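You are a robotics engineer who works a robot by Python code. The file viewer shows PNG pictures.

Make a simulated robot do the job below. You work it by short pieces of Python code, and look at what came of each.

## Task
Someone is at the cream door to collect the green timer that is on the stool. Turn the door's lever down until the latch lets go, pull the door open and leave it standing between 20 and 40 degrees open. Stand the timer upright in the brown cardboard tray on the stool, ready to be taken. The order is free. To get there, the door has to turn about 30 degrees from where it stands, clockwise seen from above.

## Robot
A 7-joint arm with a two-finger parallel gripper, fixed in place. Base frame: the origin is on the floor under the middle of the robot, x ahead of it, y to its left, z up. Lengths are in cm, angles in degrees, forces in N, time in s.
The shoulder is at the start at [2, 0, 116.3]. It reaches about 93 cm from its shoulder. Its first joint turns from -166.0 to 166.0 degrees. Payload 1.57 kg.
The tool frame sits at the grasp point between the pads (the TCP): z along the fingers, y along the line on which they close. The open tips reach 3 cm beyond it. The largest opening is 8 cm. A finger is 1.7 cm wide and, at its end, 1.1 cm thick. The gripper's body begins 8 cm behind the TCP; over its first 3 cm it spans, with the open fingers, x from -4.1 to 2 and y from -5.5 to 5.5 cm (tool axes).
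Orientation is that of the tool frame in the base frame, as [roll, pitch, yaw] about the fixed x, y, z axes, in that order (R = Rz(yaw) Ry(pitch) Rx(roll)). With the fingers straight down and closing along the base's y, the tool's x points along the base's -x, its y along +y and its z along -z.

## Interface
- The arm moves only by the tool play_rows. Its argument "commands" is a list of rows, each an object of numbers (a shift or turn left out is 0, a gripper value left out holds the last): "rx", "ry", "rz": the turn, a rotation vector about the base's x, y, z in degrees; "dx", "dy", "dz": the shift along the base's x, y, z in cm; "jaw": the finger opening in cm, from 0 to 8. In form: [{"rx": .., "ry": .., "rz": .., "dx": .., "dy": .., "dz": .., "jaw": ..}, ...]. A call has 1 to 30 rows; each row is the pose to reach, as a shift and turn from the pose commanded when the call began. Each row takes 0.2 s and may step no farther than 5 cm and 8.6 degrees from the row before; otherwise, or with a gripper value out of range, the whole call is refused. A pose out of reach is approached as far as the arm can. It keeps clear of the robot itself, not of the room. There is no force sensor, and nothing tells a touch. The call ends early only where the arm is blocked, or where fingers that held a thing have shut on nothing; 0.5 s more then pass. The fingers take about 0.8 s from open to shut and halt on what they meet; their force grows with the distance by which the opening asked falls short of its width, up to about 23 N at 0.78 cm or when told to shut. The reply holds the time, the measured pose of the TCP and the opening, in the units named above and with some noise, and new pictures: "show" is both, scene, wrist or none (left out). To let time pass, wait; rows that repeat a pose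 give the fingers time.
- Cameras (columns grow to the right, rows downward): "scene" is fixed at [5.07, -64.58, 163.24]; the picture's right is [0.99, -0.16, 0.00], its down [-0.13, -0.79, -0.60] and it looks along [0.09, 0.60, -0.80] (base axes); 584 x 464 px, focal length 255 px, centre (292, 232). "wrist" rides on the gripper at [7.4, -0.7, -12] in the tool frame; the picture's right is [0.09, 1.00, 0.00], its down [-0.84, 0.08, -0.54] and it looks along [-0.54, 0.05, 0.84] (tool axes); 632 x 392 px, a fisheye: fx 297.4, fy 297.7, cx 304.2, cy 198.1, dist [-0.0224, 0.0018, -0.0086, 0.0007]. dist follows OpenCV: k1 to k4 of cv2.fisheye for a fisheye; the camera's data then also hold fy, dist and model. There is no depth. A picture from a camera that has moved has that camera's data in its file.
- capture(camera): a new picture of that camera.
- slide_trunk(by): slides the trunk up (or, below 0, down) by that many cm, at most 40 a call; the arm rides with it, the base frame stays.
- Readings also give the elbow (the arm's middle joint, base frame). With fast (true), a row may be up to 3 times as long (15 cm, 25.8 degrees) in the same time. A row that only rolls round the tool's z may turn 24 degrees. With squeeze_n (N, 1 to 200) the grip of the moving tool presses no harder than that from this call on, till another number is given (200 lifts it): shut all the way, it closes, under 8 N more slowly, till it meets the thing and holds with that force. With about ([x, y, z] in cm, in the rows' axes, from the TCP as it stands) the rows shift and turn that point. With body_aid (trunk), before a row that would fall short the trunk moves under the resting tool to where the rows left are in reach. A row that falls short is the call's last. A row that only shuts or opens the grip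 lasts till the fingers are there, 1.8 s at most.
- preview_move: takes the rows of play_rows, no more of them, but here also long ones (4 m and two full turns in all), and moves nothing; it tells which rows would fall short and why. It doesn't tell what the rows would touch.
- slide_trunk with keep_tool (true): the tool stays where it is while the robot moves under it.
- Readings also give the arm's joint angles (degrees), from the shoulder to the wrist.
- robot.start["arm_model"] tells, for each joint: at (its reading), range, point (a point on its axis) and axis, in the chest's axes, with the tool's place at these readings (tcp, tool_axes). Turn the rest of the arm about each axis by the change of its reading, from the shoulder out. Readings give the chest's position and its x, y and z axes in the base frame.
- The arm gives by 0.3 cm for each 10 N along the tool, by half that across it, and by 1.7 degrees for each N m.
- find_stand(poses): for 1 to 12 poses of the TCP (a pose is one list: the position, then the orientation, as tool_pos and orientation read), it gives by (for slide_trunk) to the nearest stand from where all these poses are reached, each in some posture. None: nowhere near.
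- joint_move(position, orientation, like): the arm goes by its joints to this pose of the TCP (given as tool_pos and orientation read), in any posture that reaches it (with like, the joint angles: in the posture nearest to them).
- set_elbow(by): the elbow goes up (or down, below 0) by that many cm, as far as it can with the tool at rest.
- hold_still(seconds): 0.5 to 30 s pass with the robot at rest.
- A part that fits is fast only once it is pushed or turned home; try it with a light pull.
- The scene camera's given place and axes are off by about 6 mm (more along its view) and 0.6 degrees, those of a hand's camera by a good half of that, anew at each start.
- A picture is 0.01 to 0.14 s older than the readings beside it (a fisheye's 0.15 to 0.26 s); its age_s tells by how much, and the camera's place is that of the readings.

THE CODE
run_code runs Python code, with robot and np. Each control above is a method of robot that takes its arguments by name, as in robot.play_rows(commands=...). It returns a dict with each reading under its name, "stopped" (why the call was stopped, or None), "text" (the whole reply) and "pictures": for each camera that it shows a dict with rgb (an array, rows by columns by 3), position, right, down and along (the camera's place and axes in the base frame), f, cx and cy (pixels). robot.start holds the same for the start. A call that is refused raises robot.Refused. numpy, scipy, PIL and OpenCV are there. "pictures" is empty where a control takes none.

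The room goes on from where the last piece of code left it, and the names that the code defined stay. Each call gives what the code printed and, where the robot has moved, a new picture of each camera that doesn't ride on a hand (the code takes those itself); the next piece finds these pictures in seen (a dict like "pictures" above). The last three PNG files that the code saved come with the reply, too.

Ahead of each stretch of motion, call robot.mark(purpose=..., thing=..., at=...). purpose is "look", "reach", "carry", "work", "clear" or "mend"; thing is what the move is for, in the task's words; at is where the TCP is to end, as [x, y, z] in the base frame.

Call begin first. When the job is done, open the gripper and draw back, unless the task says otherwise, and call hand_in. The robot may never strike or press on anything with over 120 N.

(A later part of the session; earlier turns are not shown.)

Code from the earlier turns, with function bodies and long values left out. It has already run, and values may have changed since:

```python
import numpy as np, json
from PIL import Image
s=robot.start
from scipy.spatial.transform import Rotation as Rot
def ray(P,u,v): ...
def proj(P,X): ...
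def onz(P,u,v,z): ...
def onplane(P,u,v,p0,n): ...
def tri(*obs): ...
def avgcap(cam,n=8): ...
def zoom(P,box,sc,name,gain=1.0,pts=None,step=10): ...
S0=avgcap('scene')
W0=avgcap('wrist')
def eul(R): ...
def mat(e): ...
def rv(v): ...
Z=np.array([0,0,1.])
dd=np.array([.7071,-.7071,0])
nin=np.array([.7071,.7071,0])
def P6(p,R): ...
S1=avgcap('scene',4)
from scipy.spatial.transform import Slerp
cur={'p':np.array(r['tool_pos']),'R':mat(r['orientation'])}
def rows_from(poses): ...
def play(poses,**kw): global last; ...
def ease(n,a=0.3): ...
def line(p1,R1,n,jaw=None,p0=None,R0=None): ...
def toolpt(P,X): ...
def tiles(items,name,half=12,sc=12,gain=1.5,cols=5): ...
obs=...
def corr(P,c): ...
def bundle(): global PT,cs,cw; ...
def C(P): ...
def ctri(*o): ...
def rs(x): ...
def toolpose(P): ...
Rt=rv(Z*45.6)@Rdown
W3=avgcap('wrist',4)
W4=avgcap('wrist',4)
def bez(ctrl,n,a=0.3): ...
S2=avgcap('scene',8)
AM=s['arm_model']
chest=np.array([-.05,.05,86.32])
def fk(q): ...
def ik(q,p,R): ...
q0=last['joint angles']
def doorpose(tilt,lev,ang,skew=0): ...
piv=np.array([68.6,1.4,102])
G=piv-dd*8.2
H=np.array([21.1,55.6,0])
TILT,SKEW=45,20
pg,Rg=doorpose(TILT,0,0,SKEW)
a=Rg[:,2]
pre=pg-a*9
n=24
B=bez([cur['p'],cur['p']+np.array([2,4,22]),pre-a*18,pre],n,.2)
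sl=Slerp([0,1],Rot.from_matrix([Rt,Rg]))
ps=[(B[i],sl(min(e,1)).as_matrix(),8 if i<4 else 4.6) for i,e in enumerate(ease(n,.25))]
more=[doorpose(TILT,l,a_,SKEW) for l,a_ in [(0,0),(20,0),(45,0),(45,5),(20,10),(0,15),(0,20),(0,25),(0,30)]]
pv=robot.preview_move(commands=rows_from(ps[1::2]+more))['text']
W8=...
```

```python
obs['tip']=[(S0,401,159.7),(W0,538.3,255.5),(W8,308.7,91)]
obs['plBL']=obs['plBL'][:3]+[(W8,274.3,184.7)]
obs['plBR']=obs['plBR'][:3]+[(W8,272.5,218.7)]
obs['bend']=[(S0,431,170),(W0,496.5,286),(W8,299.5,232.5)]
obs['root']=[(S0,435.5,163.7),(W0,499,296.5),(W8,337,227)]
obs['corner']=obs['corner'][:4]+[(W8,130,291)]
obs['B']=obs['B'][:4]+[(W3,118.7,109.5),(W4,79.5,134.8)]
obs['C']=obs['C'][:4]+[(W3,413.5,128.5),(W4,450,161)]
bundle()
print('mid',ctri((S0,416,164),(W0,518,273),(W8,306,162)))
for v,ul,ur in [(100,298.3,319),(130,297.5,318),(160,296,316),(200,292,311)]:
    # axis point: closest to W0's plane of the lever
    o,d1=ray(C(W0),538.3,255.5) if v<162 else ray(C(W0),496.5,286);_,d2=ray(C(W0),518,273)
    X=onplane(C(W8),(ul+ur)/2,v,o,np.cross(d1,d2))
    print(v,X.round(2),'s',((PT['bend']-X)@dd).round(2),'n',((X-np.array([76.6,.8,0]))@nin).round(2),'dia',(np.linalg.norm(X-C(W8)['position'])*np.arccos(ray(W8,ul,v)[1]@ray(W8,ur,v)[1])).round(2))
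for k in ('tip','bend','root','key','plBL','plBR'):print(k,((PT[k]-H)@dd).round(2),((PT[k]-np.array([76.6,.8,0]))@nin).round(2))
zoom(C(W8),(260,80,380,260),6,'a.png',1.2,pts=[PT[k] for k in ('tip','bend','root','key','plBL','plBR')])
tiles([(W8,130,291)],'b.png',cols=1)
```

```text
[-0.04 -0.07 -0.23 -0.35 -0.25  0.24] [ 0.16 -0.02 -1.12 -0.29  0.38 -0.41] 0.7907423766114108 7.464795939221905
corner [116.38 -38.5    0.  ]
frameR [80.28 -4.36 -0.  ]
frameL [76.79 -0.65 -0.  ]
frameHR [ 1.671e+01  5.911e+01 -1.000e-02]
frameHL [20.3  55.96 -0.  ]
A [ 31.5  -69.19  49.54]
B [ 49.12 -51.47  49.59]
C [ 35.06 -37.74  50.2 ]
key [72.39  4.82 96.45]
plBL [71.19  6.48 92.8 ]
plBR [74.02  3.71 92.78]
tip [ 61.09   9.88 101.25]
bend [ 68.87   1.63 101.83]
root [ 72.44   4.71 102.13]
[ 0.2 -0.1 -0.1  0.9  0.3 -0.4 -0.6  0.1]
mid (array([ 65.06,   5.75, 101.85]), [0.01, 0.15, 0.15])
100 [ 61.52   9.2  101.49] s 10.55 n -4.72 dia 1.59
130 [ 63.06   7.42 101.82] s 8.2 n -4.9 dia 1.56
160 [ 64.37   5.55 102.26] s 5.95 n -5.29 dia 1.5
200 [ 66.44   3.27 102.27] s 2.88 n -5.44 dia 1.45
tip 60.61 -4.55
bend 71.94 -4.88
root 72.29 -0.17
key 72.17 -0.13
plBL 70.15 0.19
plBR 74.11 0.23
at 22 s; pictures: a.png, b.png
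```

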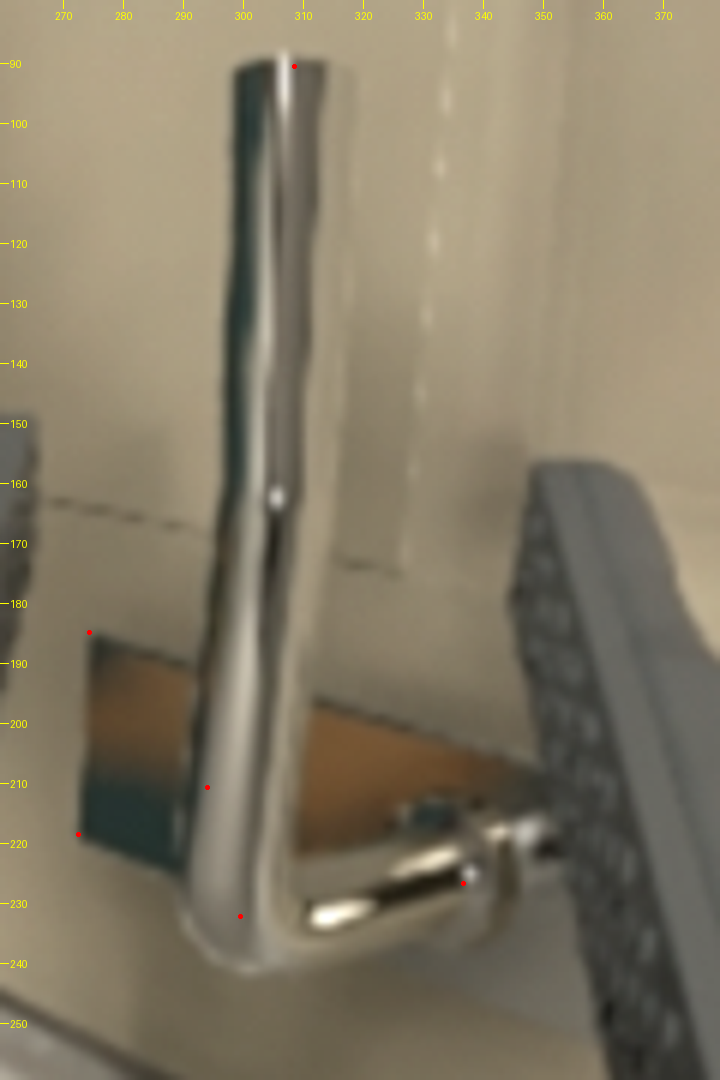

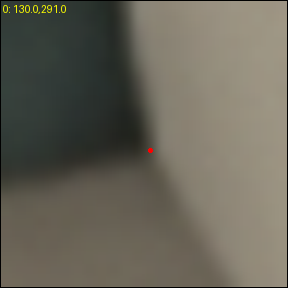

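```python
piv=np.array([68.93,1.39,102.05]);G=np.array([63.1,7.38,101.85])-a*.4
pg,Rg=doorpose(TILT,0,0,SKEW)
robot.mark(purpose='reach',thing="door's lever",at=[float(v) for v in pg])
play(line(pg,Rg,6)+[(pg,Rg,0)],squeeze_n=200)
W9=avgcap('wrist',4)
p,R=toolpose(W9);print((p-pg).round(2),Rot.from_matrix(R@Rg.T).as_rotvec(degrees=True).round(2))
Image.fromarray(W9['rgb']).resize((632*2,392*2),Image.LANCZOS).save('w.png')
zoom(C(W9),(220,90,400,320),5,'a.png',1.2,pts=[PT[k] for k in ('tip','bend','root','key','plBL','plBR')]+[pg])
```

```text
time_s: 24.0
tool_pos: [62.99, 7.03, 102.03]
orientation: [133.2, -13.6, 149.6]
finger_gap: 1.6
joint angles: [25.4, 35.4, 31.0, 58.9, 29.5, 76.0, 30.9]
elbow: [23.47, -8.36, 114.12]
joints allow a turn about the tool's z of: [150.0, -240.0]
trunk travel left (down, up): [-4.3, 43.7]
chest position: [-0.06, 0.05, 86.31]
chest axes: [[1.0, 0.0, 0.0002], [0.0, 1.0, 0.0], [-0.0002, 0.0, 1.0]]
stopped None err [-0.02 -0.07 -0.09] [-0.18 -0.35  0.16]
[-0.07 -0.13  0.01] [-0.2  -0.4   0.13]
at 24 s; pictures: scene, w.png, a.png
```

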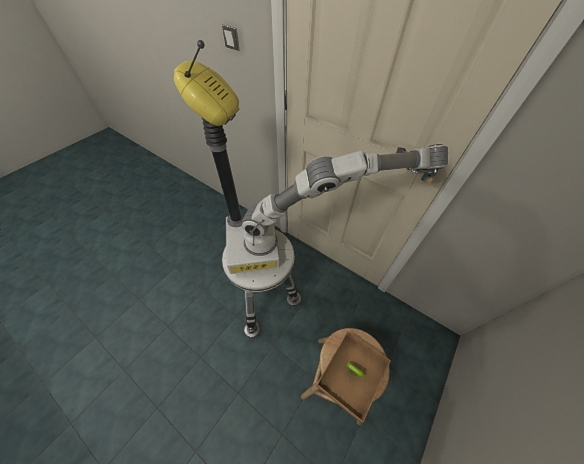

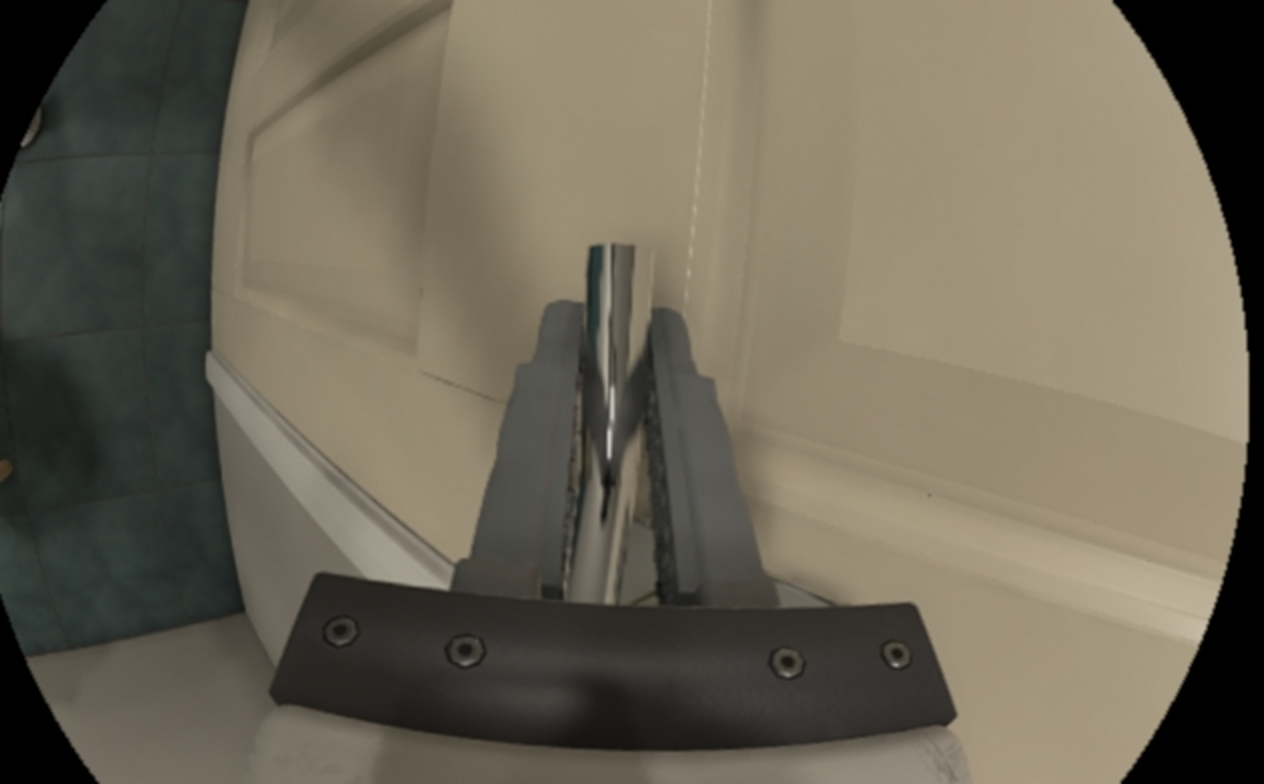

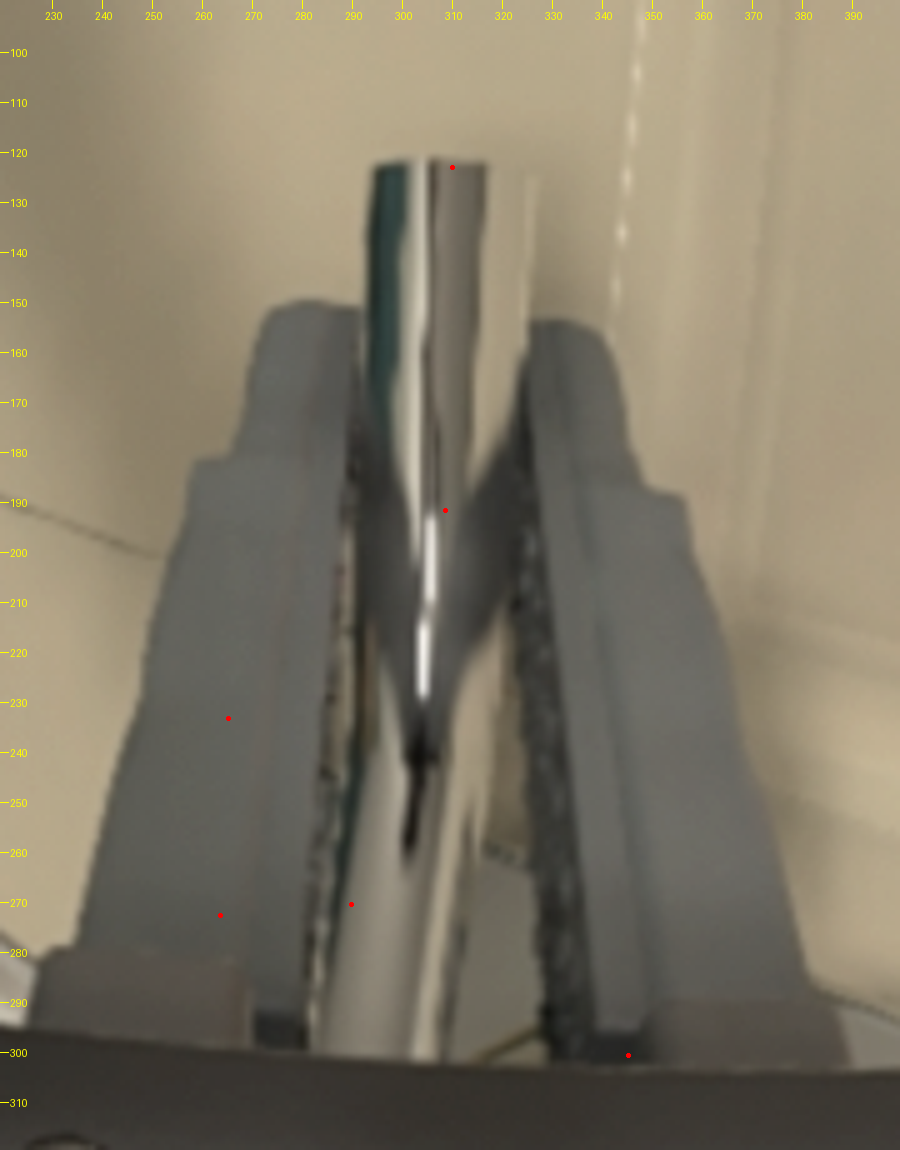

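```python
def status(name='w.png'):
    W=avgcap('wrist',3);p,R=toolpose(W)
    e=p-cur['p'];w=Rot.from_matrix(R@cur['R'].T).as_rotvec(degrees=True)
    print('err world',e.round(2),'tool',(R.T@e).round(2),'rot tool',(R.T@w).round(2),'rot about lever axis',(-w@nin).round(2))
    Image.fromarray(W['rgb']).resize((632*2,392*2),Image.LANCZOS).save(name)
    return W
status()
robot.mark(purpose='work',thing="door's lever",at=[float(v) for v in doorpose(TILT,38,0,SKEW)[0]])
play([doorpose(TILT,32*e,0,SKEW) for e in ease(8)])
W10=status()
zoom(C(W10),(220,90,400,320),5,'a.png',1.2)
```

```text
err world [-0.07 -0.13  0.01] tool [-0.01 -0.09 -0.11] rot tool [ 0.   -0.21 -0.41] rot about lever axis 0.42
time_s: 26.1
tool_pos: [63.8, 6.27, 97.99]
orientation: [141.2, 17.2, 150.0]
finger_gap: 1.59
joint angles: [24.2, 23.7, 28.8, 80.6, 20.1, 46.9, 13.6]
elbow: [18.29, -5.42, 118.07]
joints allow a turn about the tool's z of: [170.0, -230.0]
trunk travel left (down, up): [-4.3, 43.7]
chest position: [-0.07, 0.05, 86.31]
chest axes: [[1.0, 0.0, 0.0003], [0.0, 1.0, 0.0], [-0.0003, 0.0, 1.0]]
stopped None err [-0.07  0.03  0.24] [-0.12 -0.13  0.34]
err world [-0.04  0.08  0.31] tool [-0.02  0.24 -0.21] rot tool [-0.01 -0.05 -0.35] rot about lever axis 0.27
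at 26 s; pictures: scene, w.png, a.png
```

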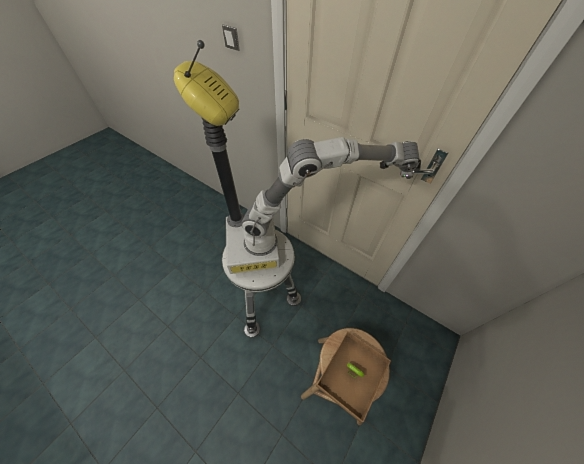

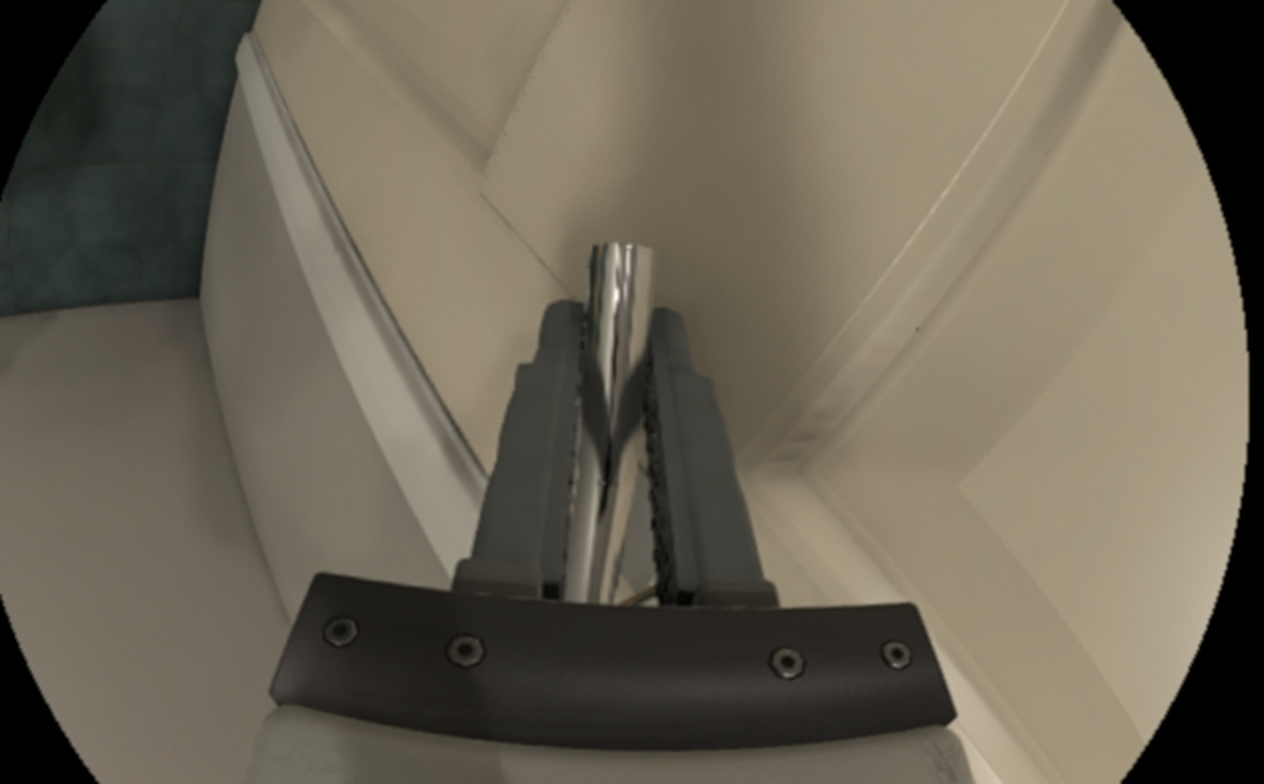

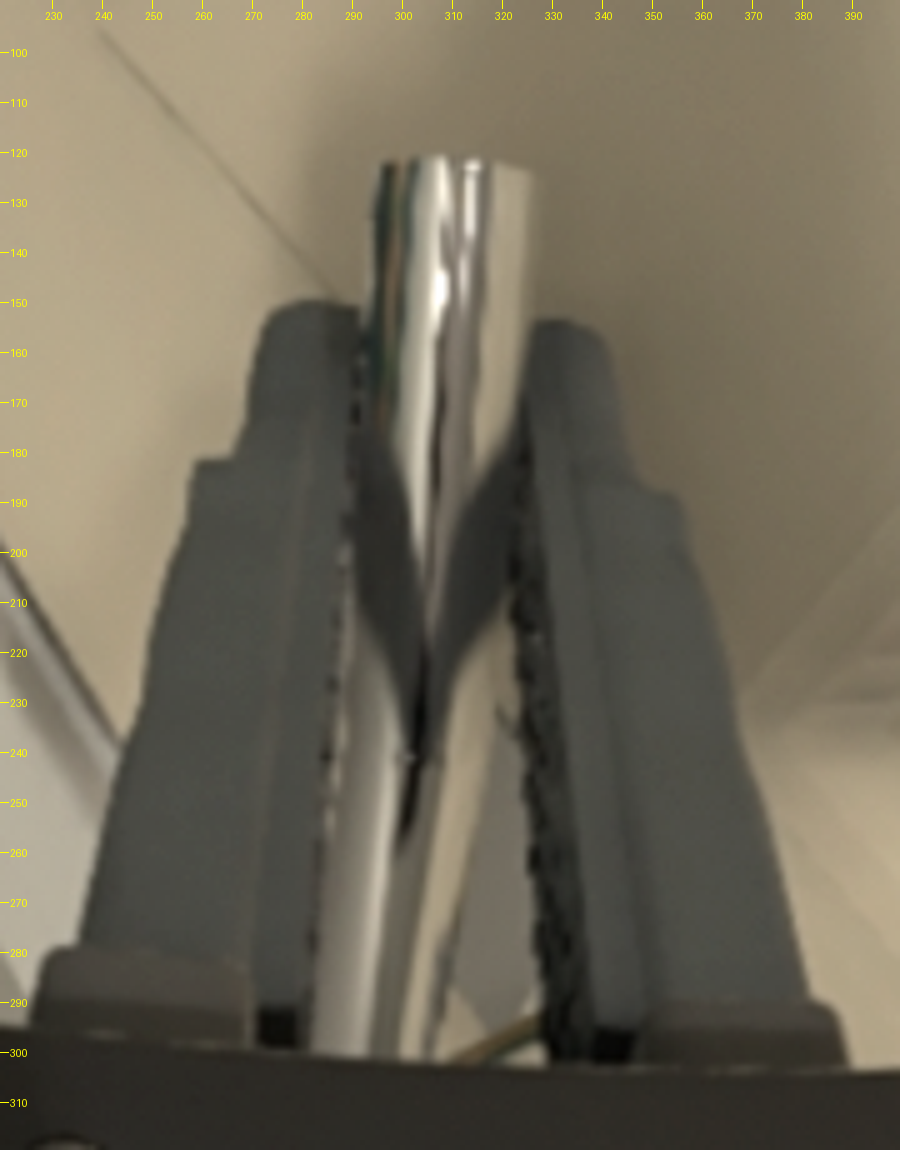

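```python
play([doorpose(TILT,l,0,SKEW) for l in (34,37.5,40)])
W11=status()
zoom(C(W11),(220,90,400,320),5,'a.png',1.2)
```

```text
time_s: 27.1
tool_pos: [64.33, 5.89, 96.86]
orientation: [143.4, 24.8, 150.6]
finger_gap: 1.59
joint angles: [23.4, 21.7, 28.3, 85.4, 17.6, 38.6, 10.6]
elbow: [17.48, -4.83, 118.67]
joints allow a turn about the tool's z of: [180.0, -230.0]
trunk travel left (down, up): [-4.3, 43.7]
chest position: [-0.07, 0.06, 86.31]
chest axes: [[1.0, 0.0, 0.0005], [0.0, 1.0, -0.0002], [-0.0005, 0.0002, 1.0]]
stopped None err [-0.01  0.12  0.04] [-0.04 -0.03  0.15]
err world [-0.16 -0.    0.31] tool [-0.    0.14 -0.32] rot tool [-0.12 -0.04 -0.24] rot about lever axis 0.16
at 27 s; pictures: scene, w.png, a.png
```

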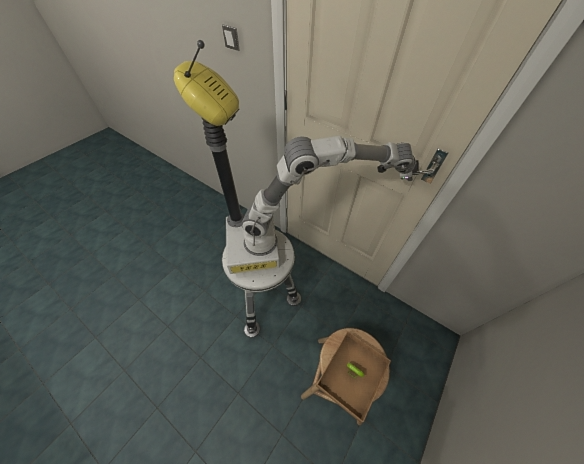

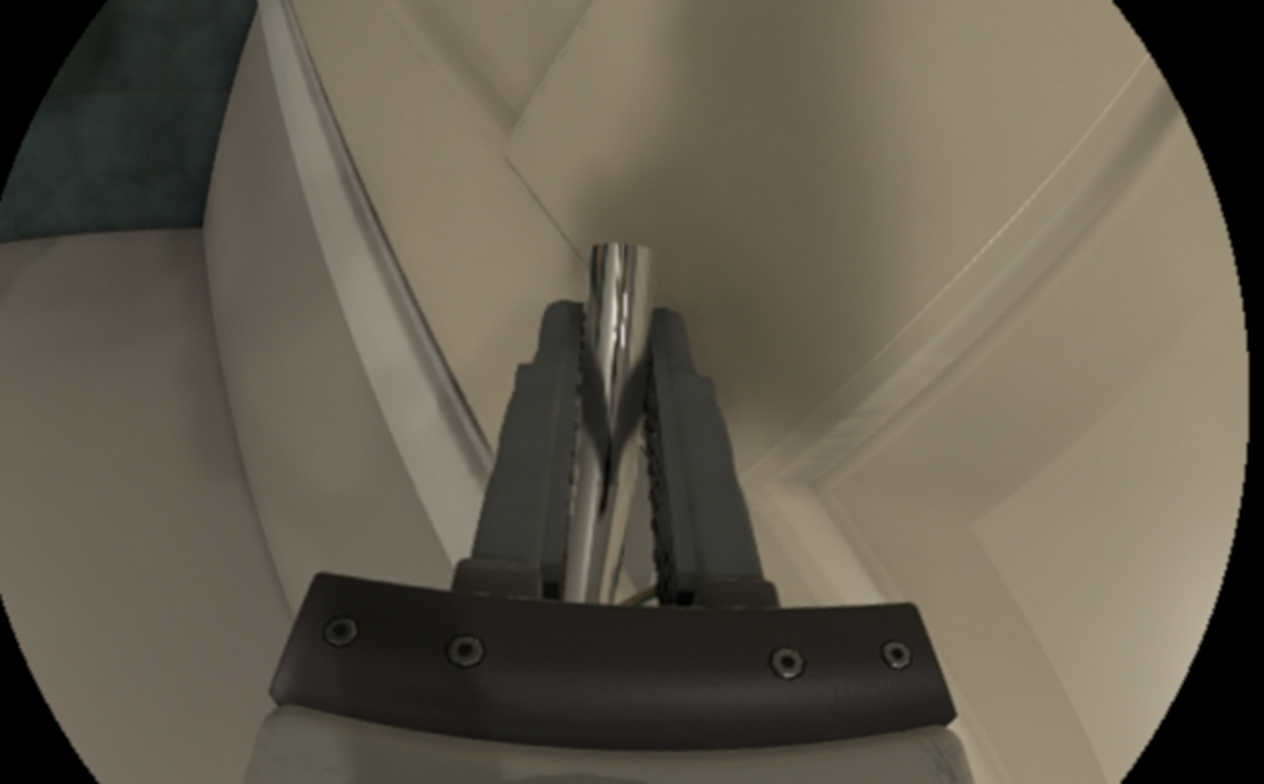

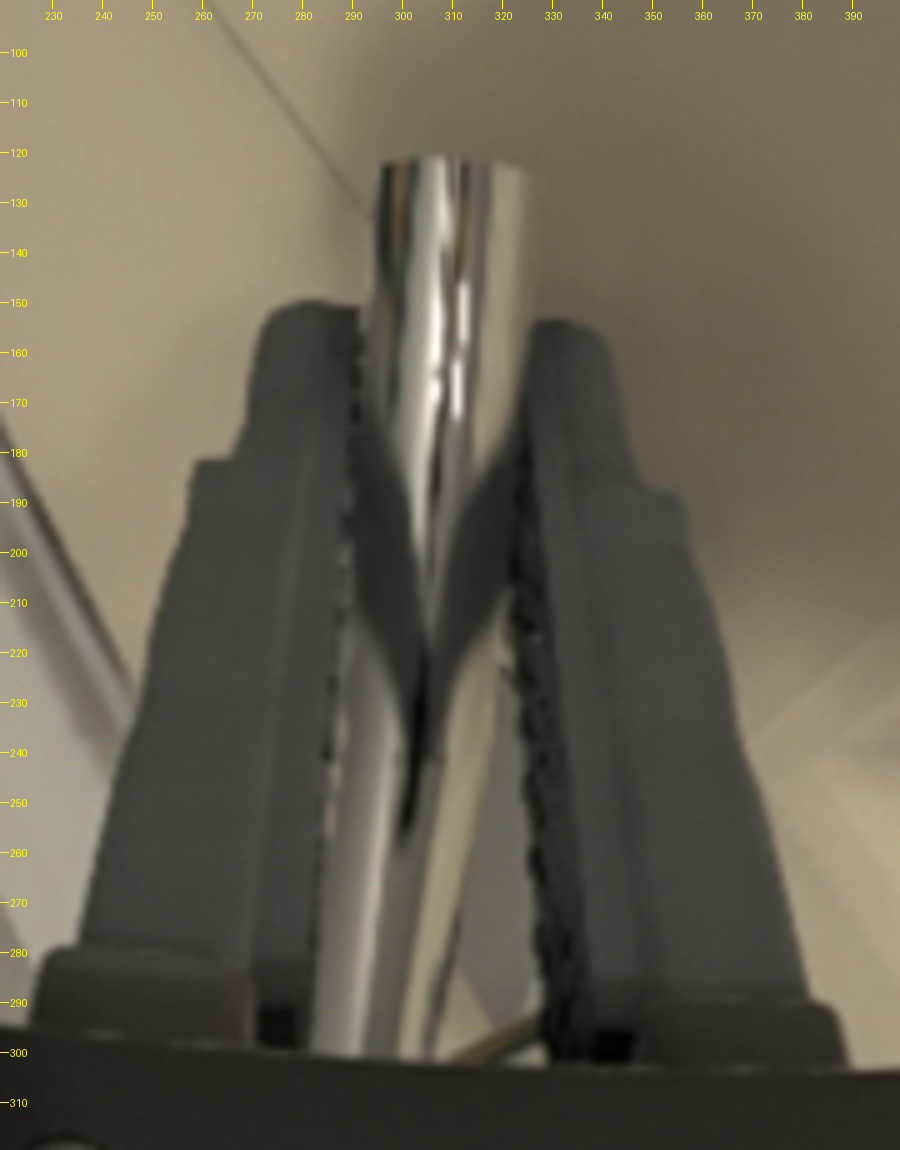

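```python
robot.mark(purpose='work',thing="door's lever",at=[float(v) for v in doorpose(TILT,45,1,SKEW)[0]])
play([doorpose(TILT,l,an,SKEW) for l,an in ((42.5,0),(45,0),(45,.4),(45,1.0))])
W12=status()
zoom(C(W12),(220,90,400,320),5,'a.png',1.2)
S3=avgcap('scene',4)
im=np.concatenate([P['rgb'][60:200,420:530] for P in (S2,S3)],1)
Image.fromarray(im).resize((220*6,140*6),Image.BICUBIC).save('b.png')
```

```text
time_s: 28.3
tool_pos: [63.52, 5.05, 96.81]
orientation: [144.0, 29.2, 149.7]
finger_gap: 1.6
joint angles: [24.4, 19.0, 28.5, 90.3, 17.9, 32.8, 8.4]
elbow: [15.71, -4.41, 119.3]
joints allow a turn about the tool's z of: [180.0, -230.0]
trunk travel left (down, up): [-4.3, 43.7]
chest position: [-0.02, 0.03, 86.29]
chest axes: [[1.0, 0.0, 0.001], [0.0, 1.0, -0.0003], [-0.001, 0.0003, 1.0]]
stopped None err [-0.28  0.38  0.53] [ 0.87 -0.08  0.  ]
err world [-0.18  0.38  0.52] tool [ 0.05  0.56 -0.36] rot tool [-0.76  0.21  0.49] rot about lever axis -0.65
at 28 s; pictures: scene, w.png, a.png, b.png
```

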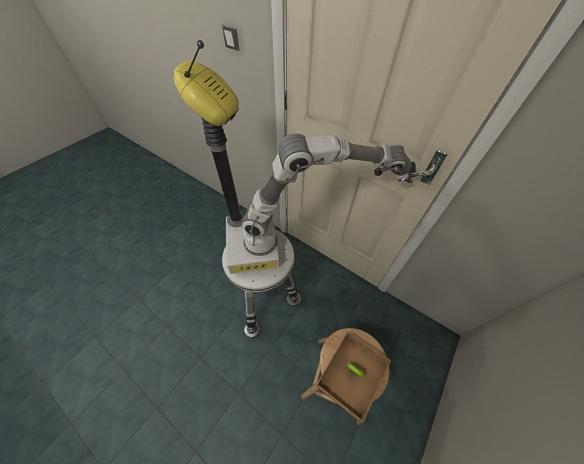

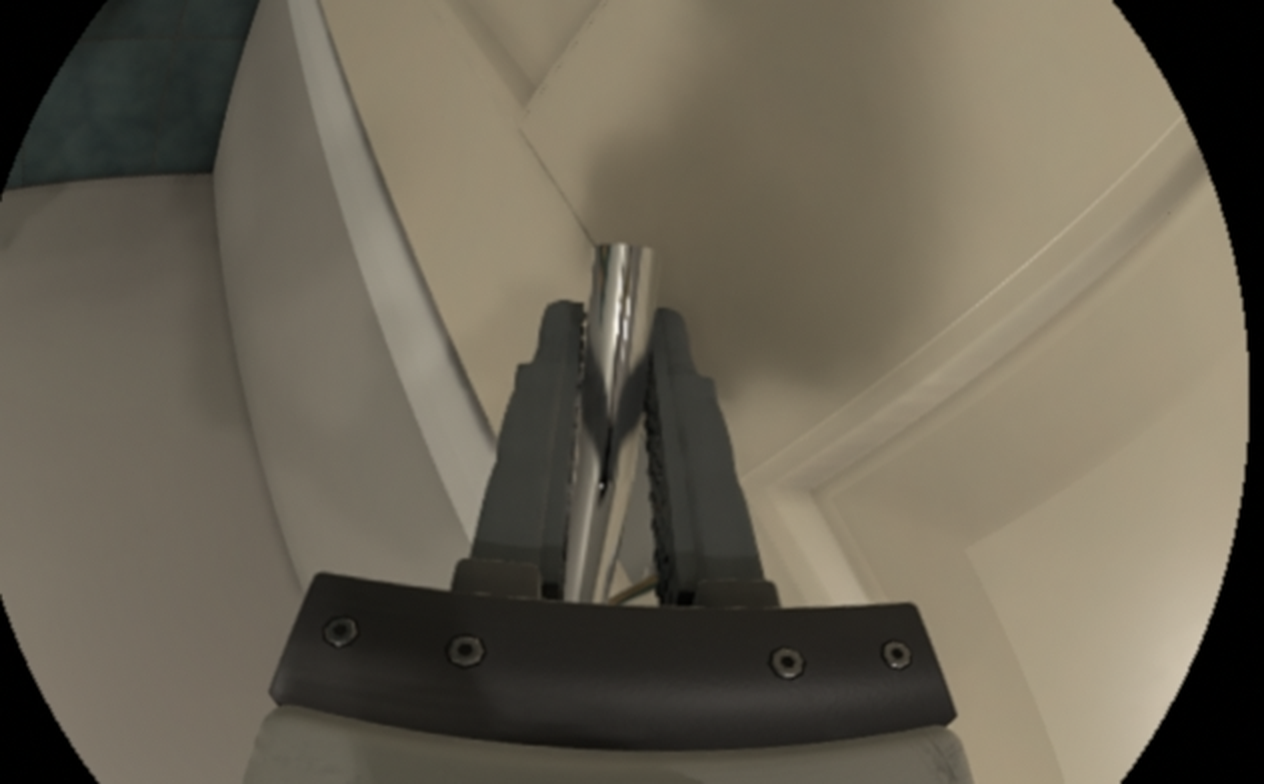

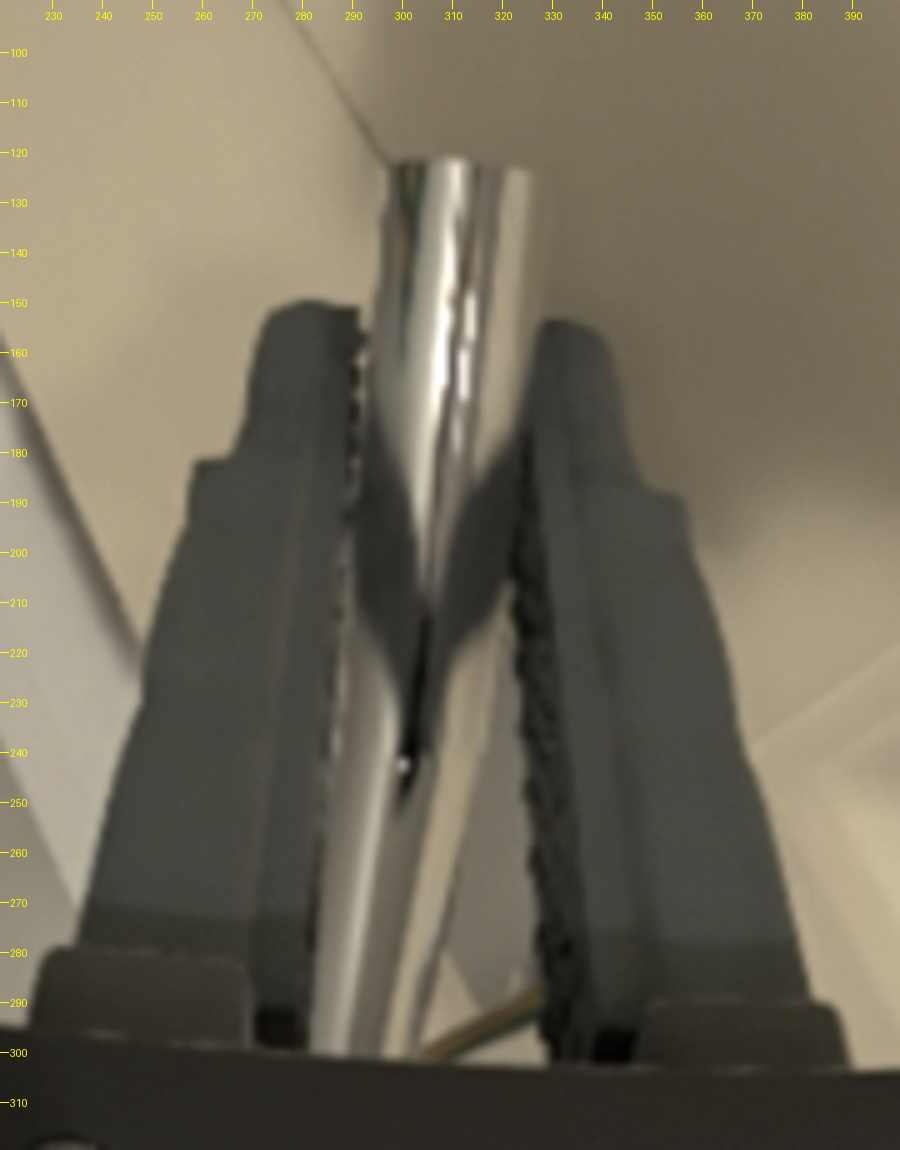

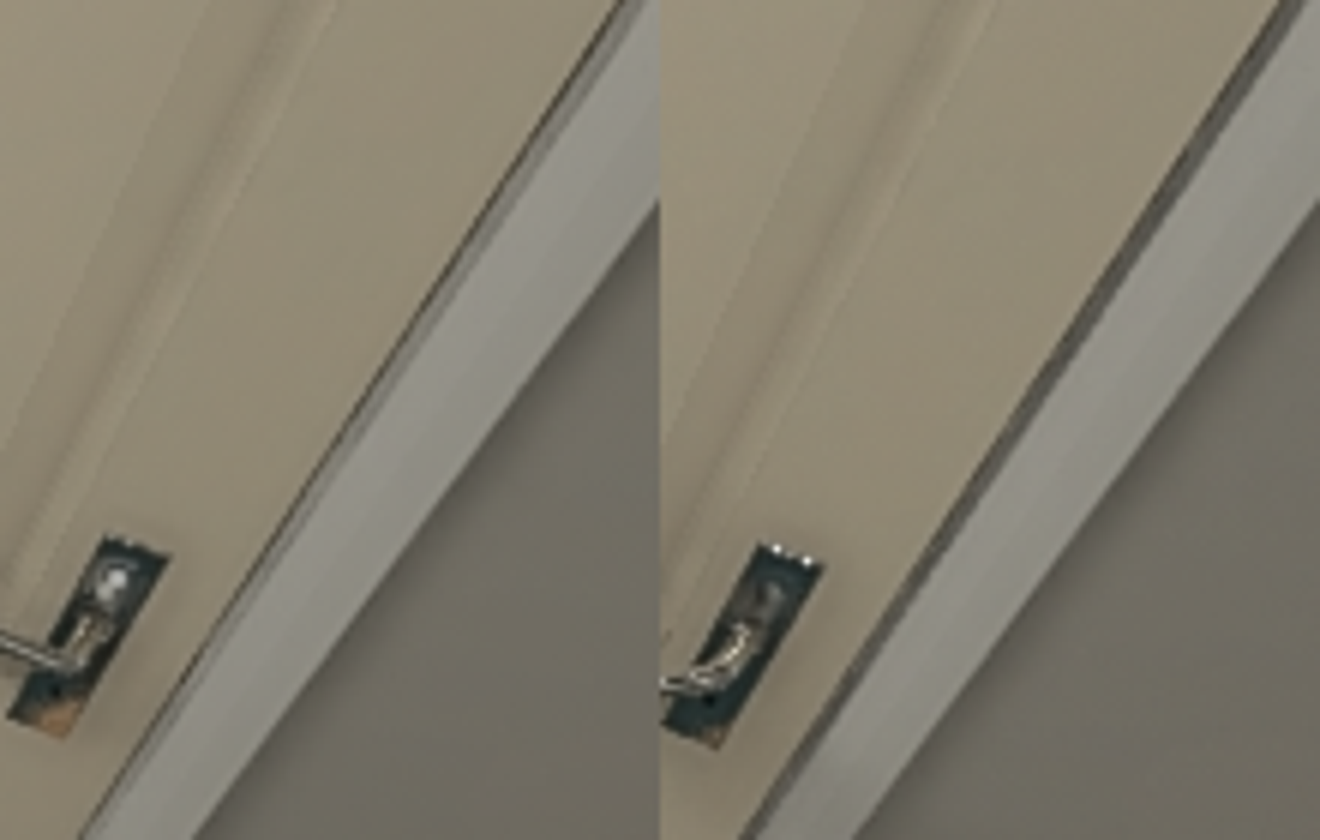

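```python
angs=1+29*ease(23,.25)
def lev(an):
    if an<5: return 42
    t=min((an-5)/15,1); return 42*(1-(3*t*t-2*t**3))
ps=[doorpose(TILT,lev(an),an,SKEW) for an in angs]
pv=robot.preview_move(commands=rows_from(ps))['text'];print(pv)
if pv.startswith('every'):
    robot.mark(purpose='work',thing='cream door',at=[float(v) for v in ps[-1][0]])
    play(ps)
    W13=status()
    S4=avgcap('scene',4)
    Image.fromarray(S4['rgb']).resize((584*3,464*3),Image.LANCZOS).save('s.png')
```

```text
every row is in reach
time_s: 34.4
tool_pos: [33.08, -7.12, 102.08]
orientation: [133.2, -13.3, 120.2]
finger_gap: 1.59
joint angles: [10.9, -20.0, -25.2, 121.0, 41.4, 70.8, 18.2]
elbow: [-7.39, 0.2, 120.97]
joints allow a turn about the tool's z of: [20.0, -280.0]
trunk travel left (down, up): [-4.3, 43.7]
chest position: [0.02, 0.05, 86.31]
chest axes: [[1.0, 0.0, 0.0003], [0.0, 1.0, -0.0007], [-0.0003, 0.0007, 1.0]]
stopped None err [-0.06  0.24 -0.04] [-0.59 -0.36  0.76]
err world [-0.12  0.21  0.01] tool [ 0.24 -0.03  0.03] rot tool [ 0.09  0.12 -0.83] rot about lever axis 0.53
at 34 s; pictures: scene, w.png, s.png
```

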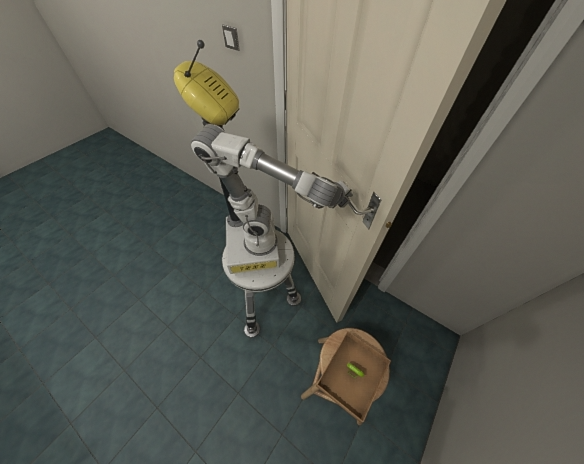

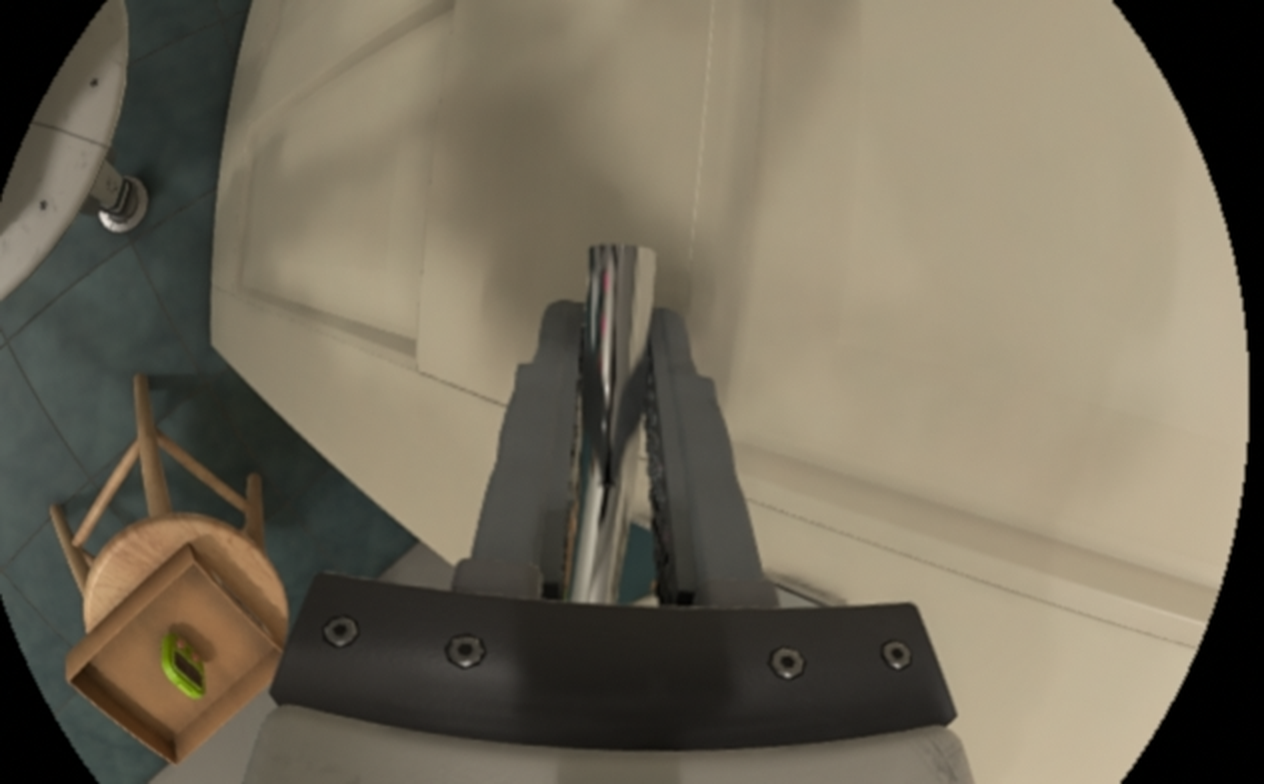

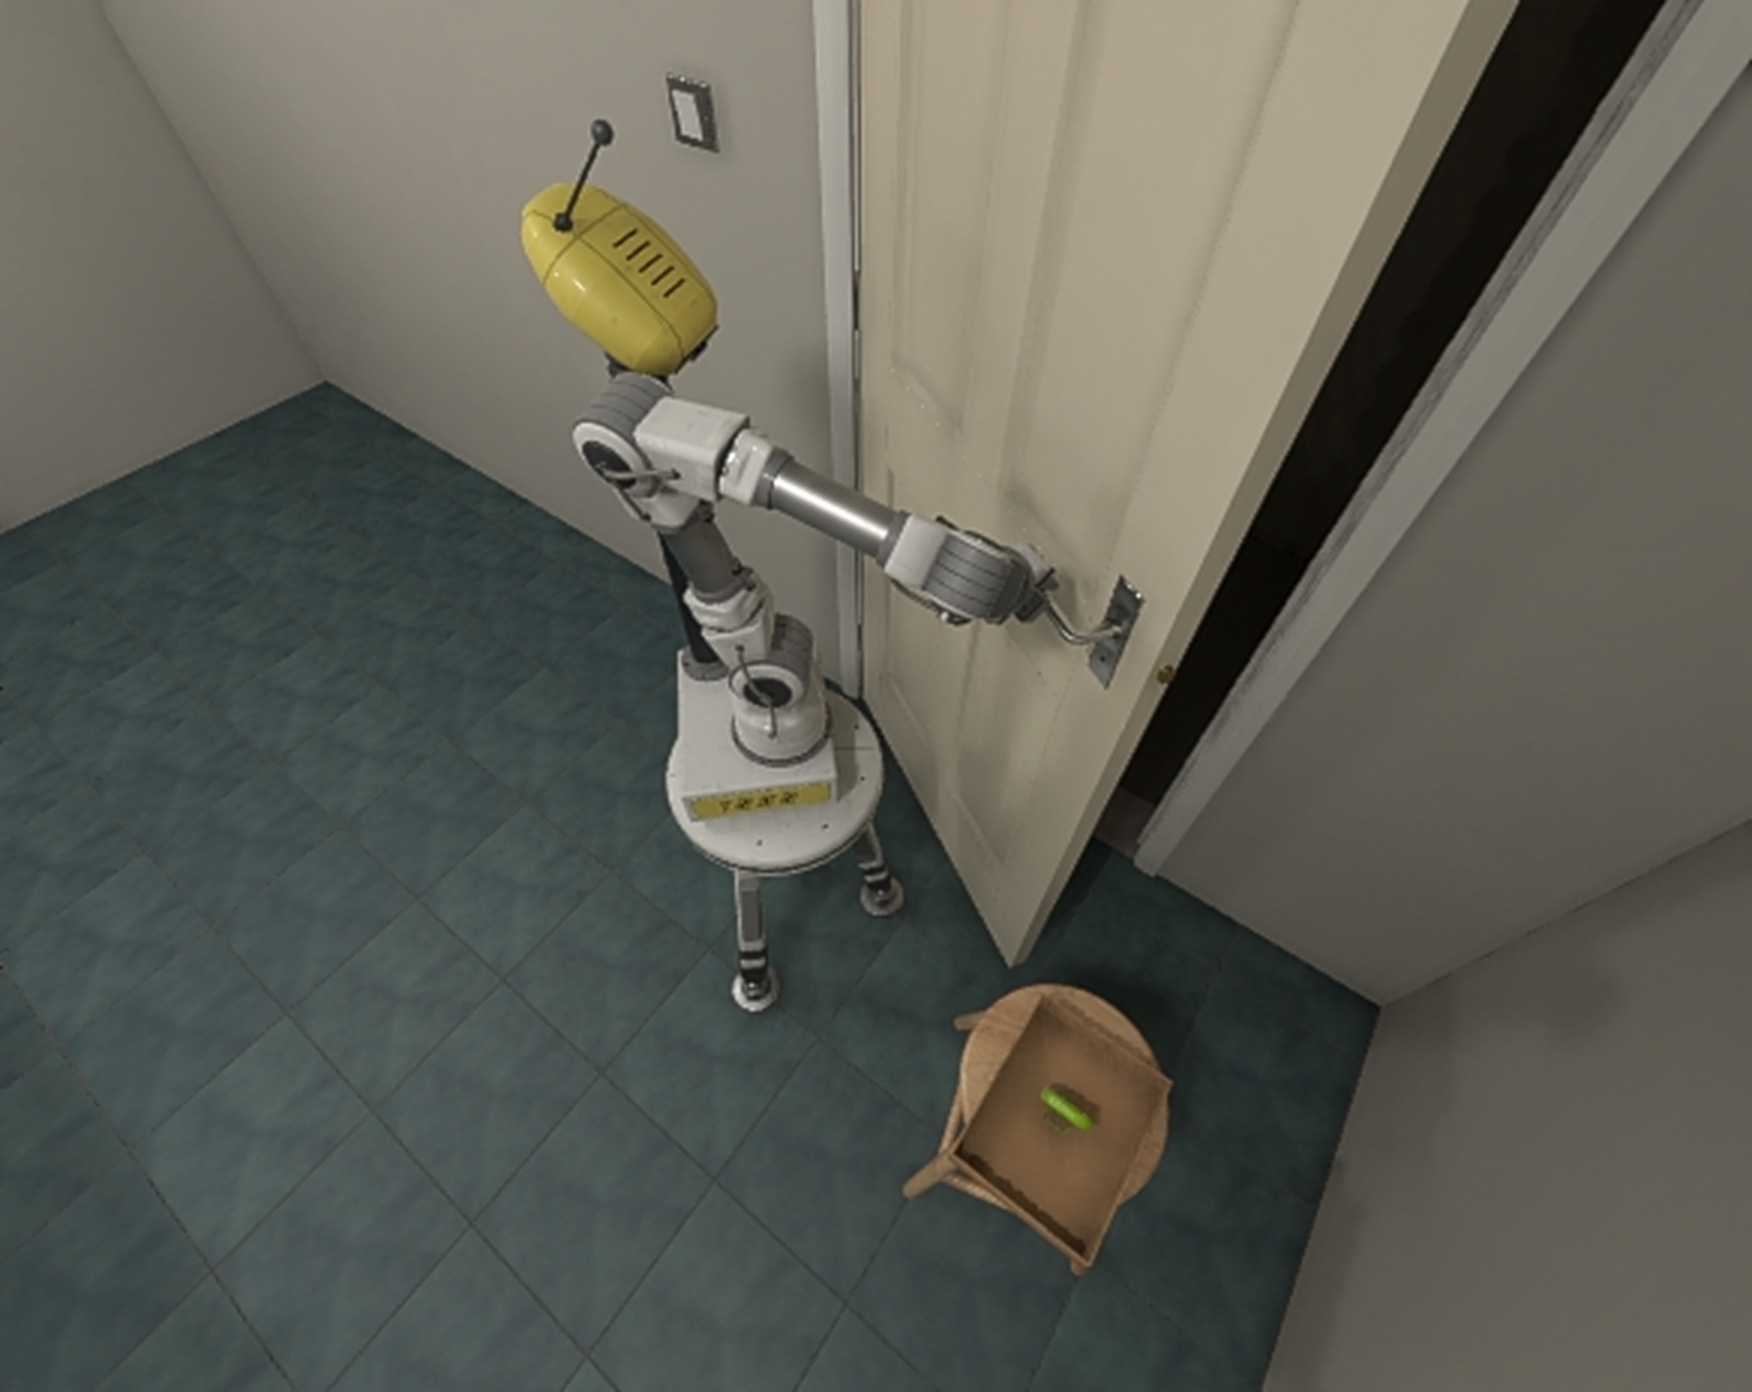

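```python
p0=cur['p'].copy();R0=cur['R'];a0=R0[:,2]
end=p0-a0*13+np.array([-1.5,-4,-1])
B=bez([p0,p0-a0*9,end],8)
ps=[(p0,R0,4.0)]+[(b,R0,4.0 if np.linalg.norm(b-p0)<6 else 8) for b in B]
pv=robot.preview_move(commands=rows_from(ps))['text'];print(pv)
if pv.startswith('every'):
    robot.mark(purpose='clear',thing="door's lever",at=[float(v) for v in end])
    play(ps)
    W14=status()
    S5=avgcap('scene',6)
    im=np.concatenate([P['rgb'][170:435,290:420] for P in (S0,S4,S5)],1)
    Image.fromarray(im).resize((390*4,265*4),Image.BICUBIC).save('b.png')
    zoom(S5,(310,295,370,340),16,'a.png',1.3)
    e=onz(C(S5),336.7,322,.8);print(e,-45-np.degrees(np.arctan2(*(e-H)[[1,0]])))
```

```text
every row is in reach
time_s: 37.2
tool_pos: [24.4, -17.91, 109.68]
orientation: [133.1, -14.1, 119.8]
finger_gap: 8.02
joint angles: [14.3, -16.1, -44.0, 102.3, 36.9, 96.8, 12.2]
elbow: [-6.26, -0.44, 121.46]
joints allow a turn about the tool's z of: [160.0, -270.0]
trunk travel left (down, up): [-4.3, 43.7]
chest position: [-0.09, -0.1, 86.19]
chest axes: [[1.0, 0.0, 0.0], [0.0, 1.0, 0.0], [0.0, 0.0, 1.0]]
stopped None err [-0.05 -0.02 -0.07] [ 0.15 -0.05  0.34]
err world [-0.02 -0.12 -0.05] tool [-0.1  -0.07 -0.04] rot tool [-0.06  0.2  -0.1 ] rot about lever axis -0.03
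[ 42.60444583 -19.3982974    0.8       ] 29.00068466499198
at 37 s; pictures: scene, w.png, b.png, a.png
```

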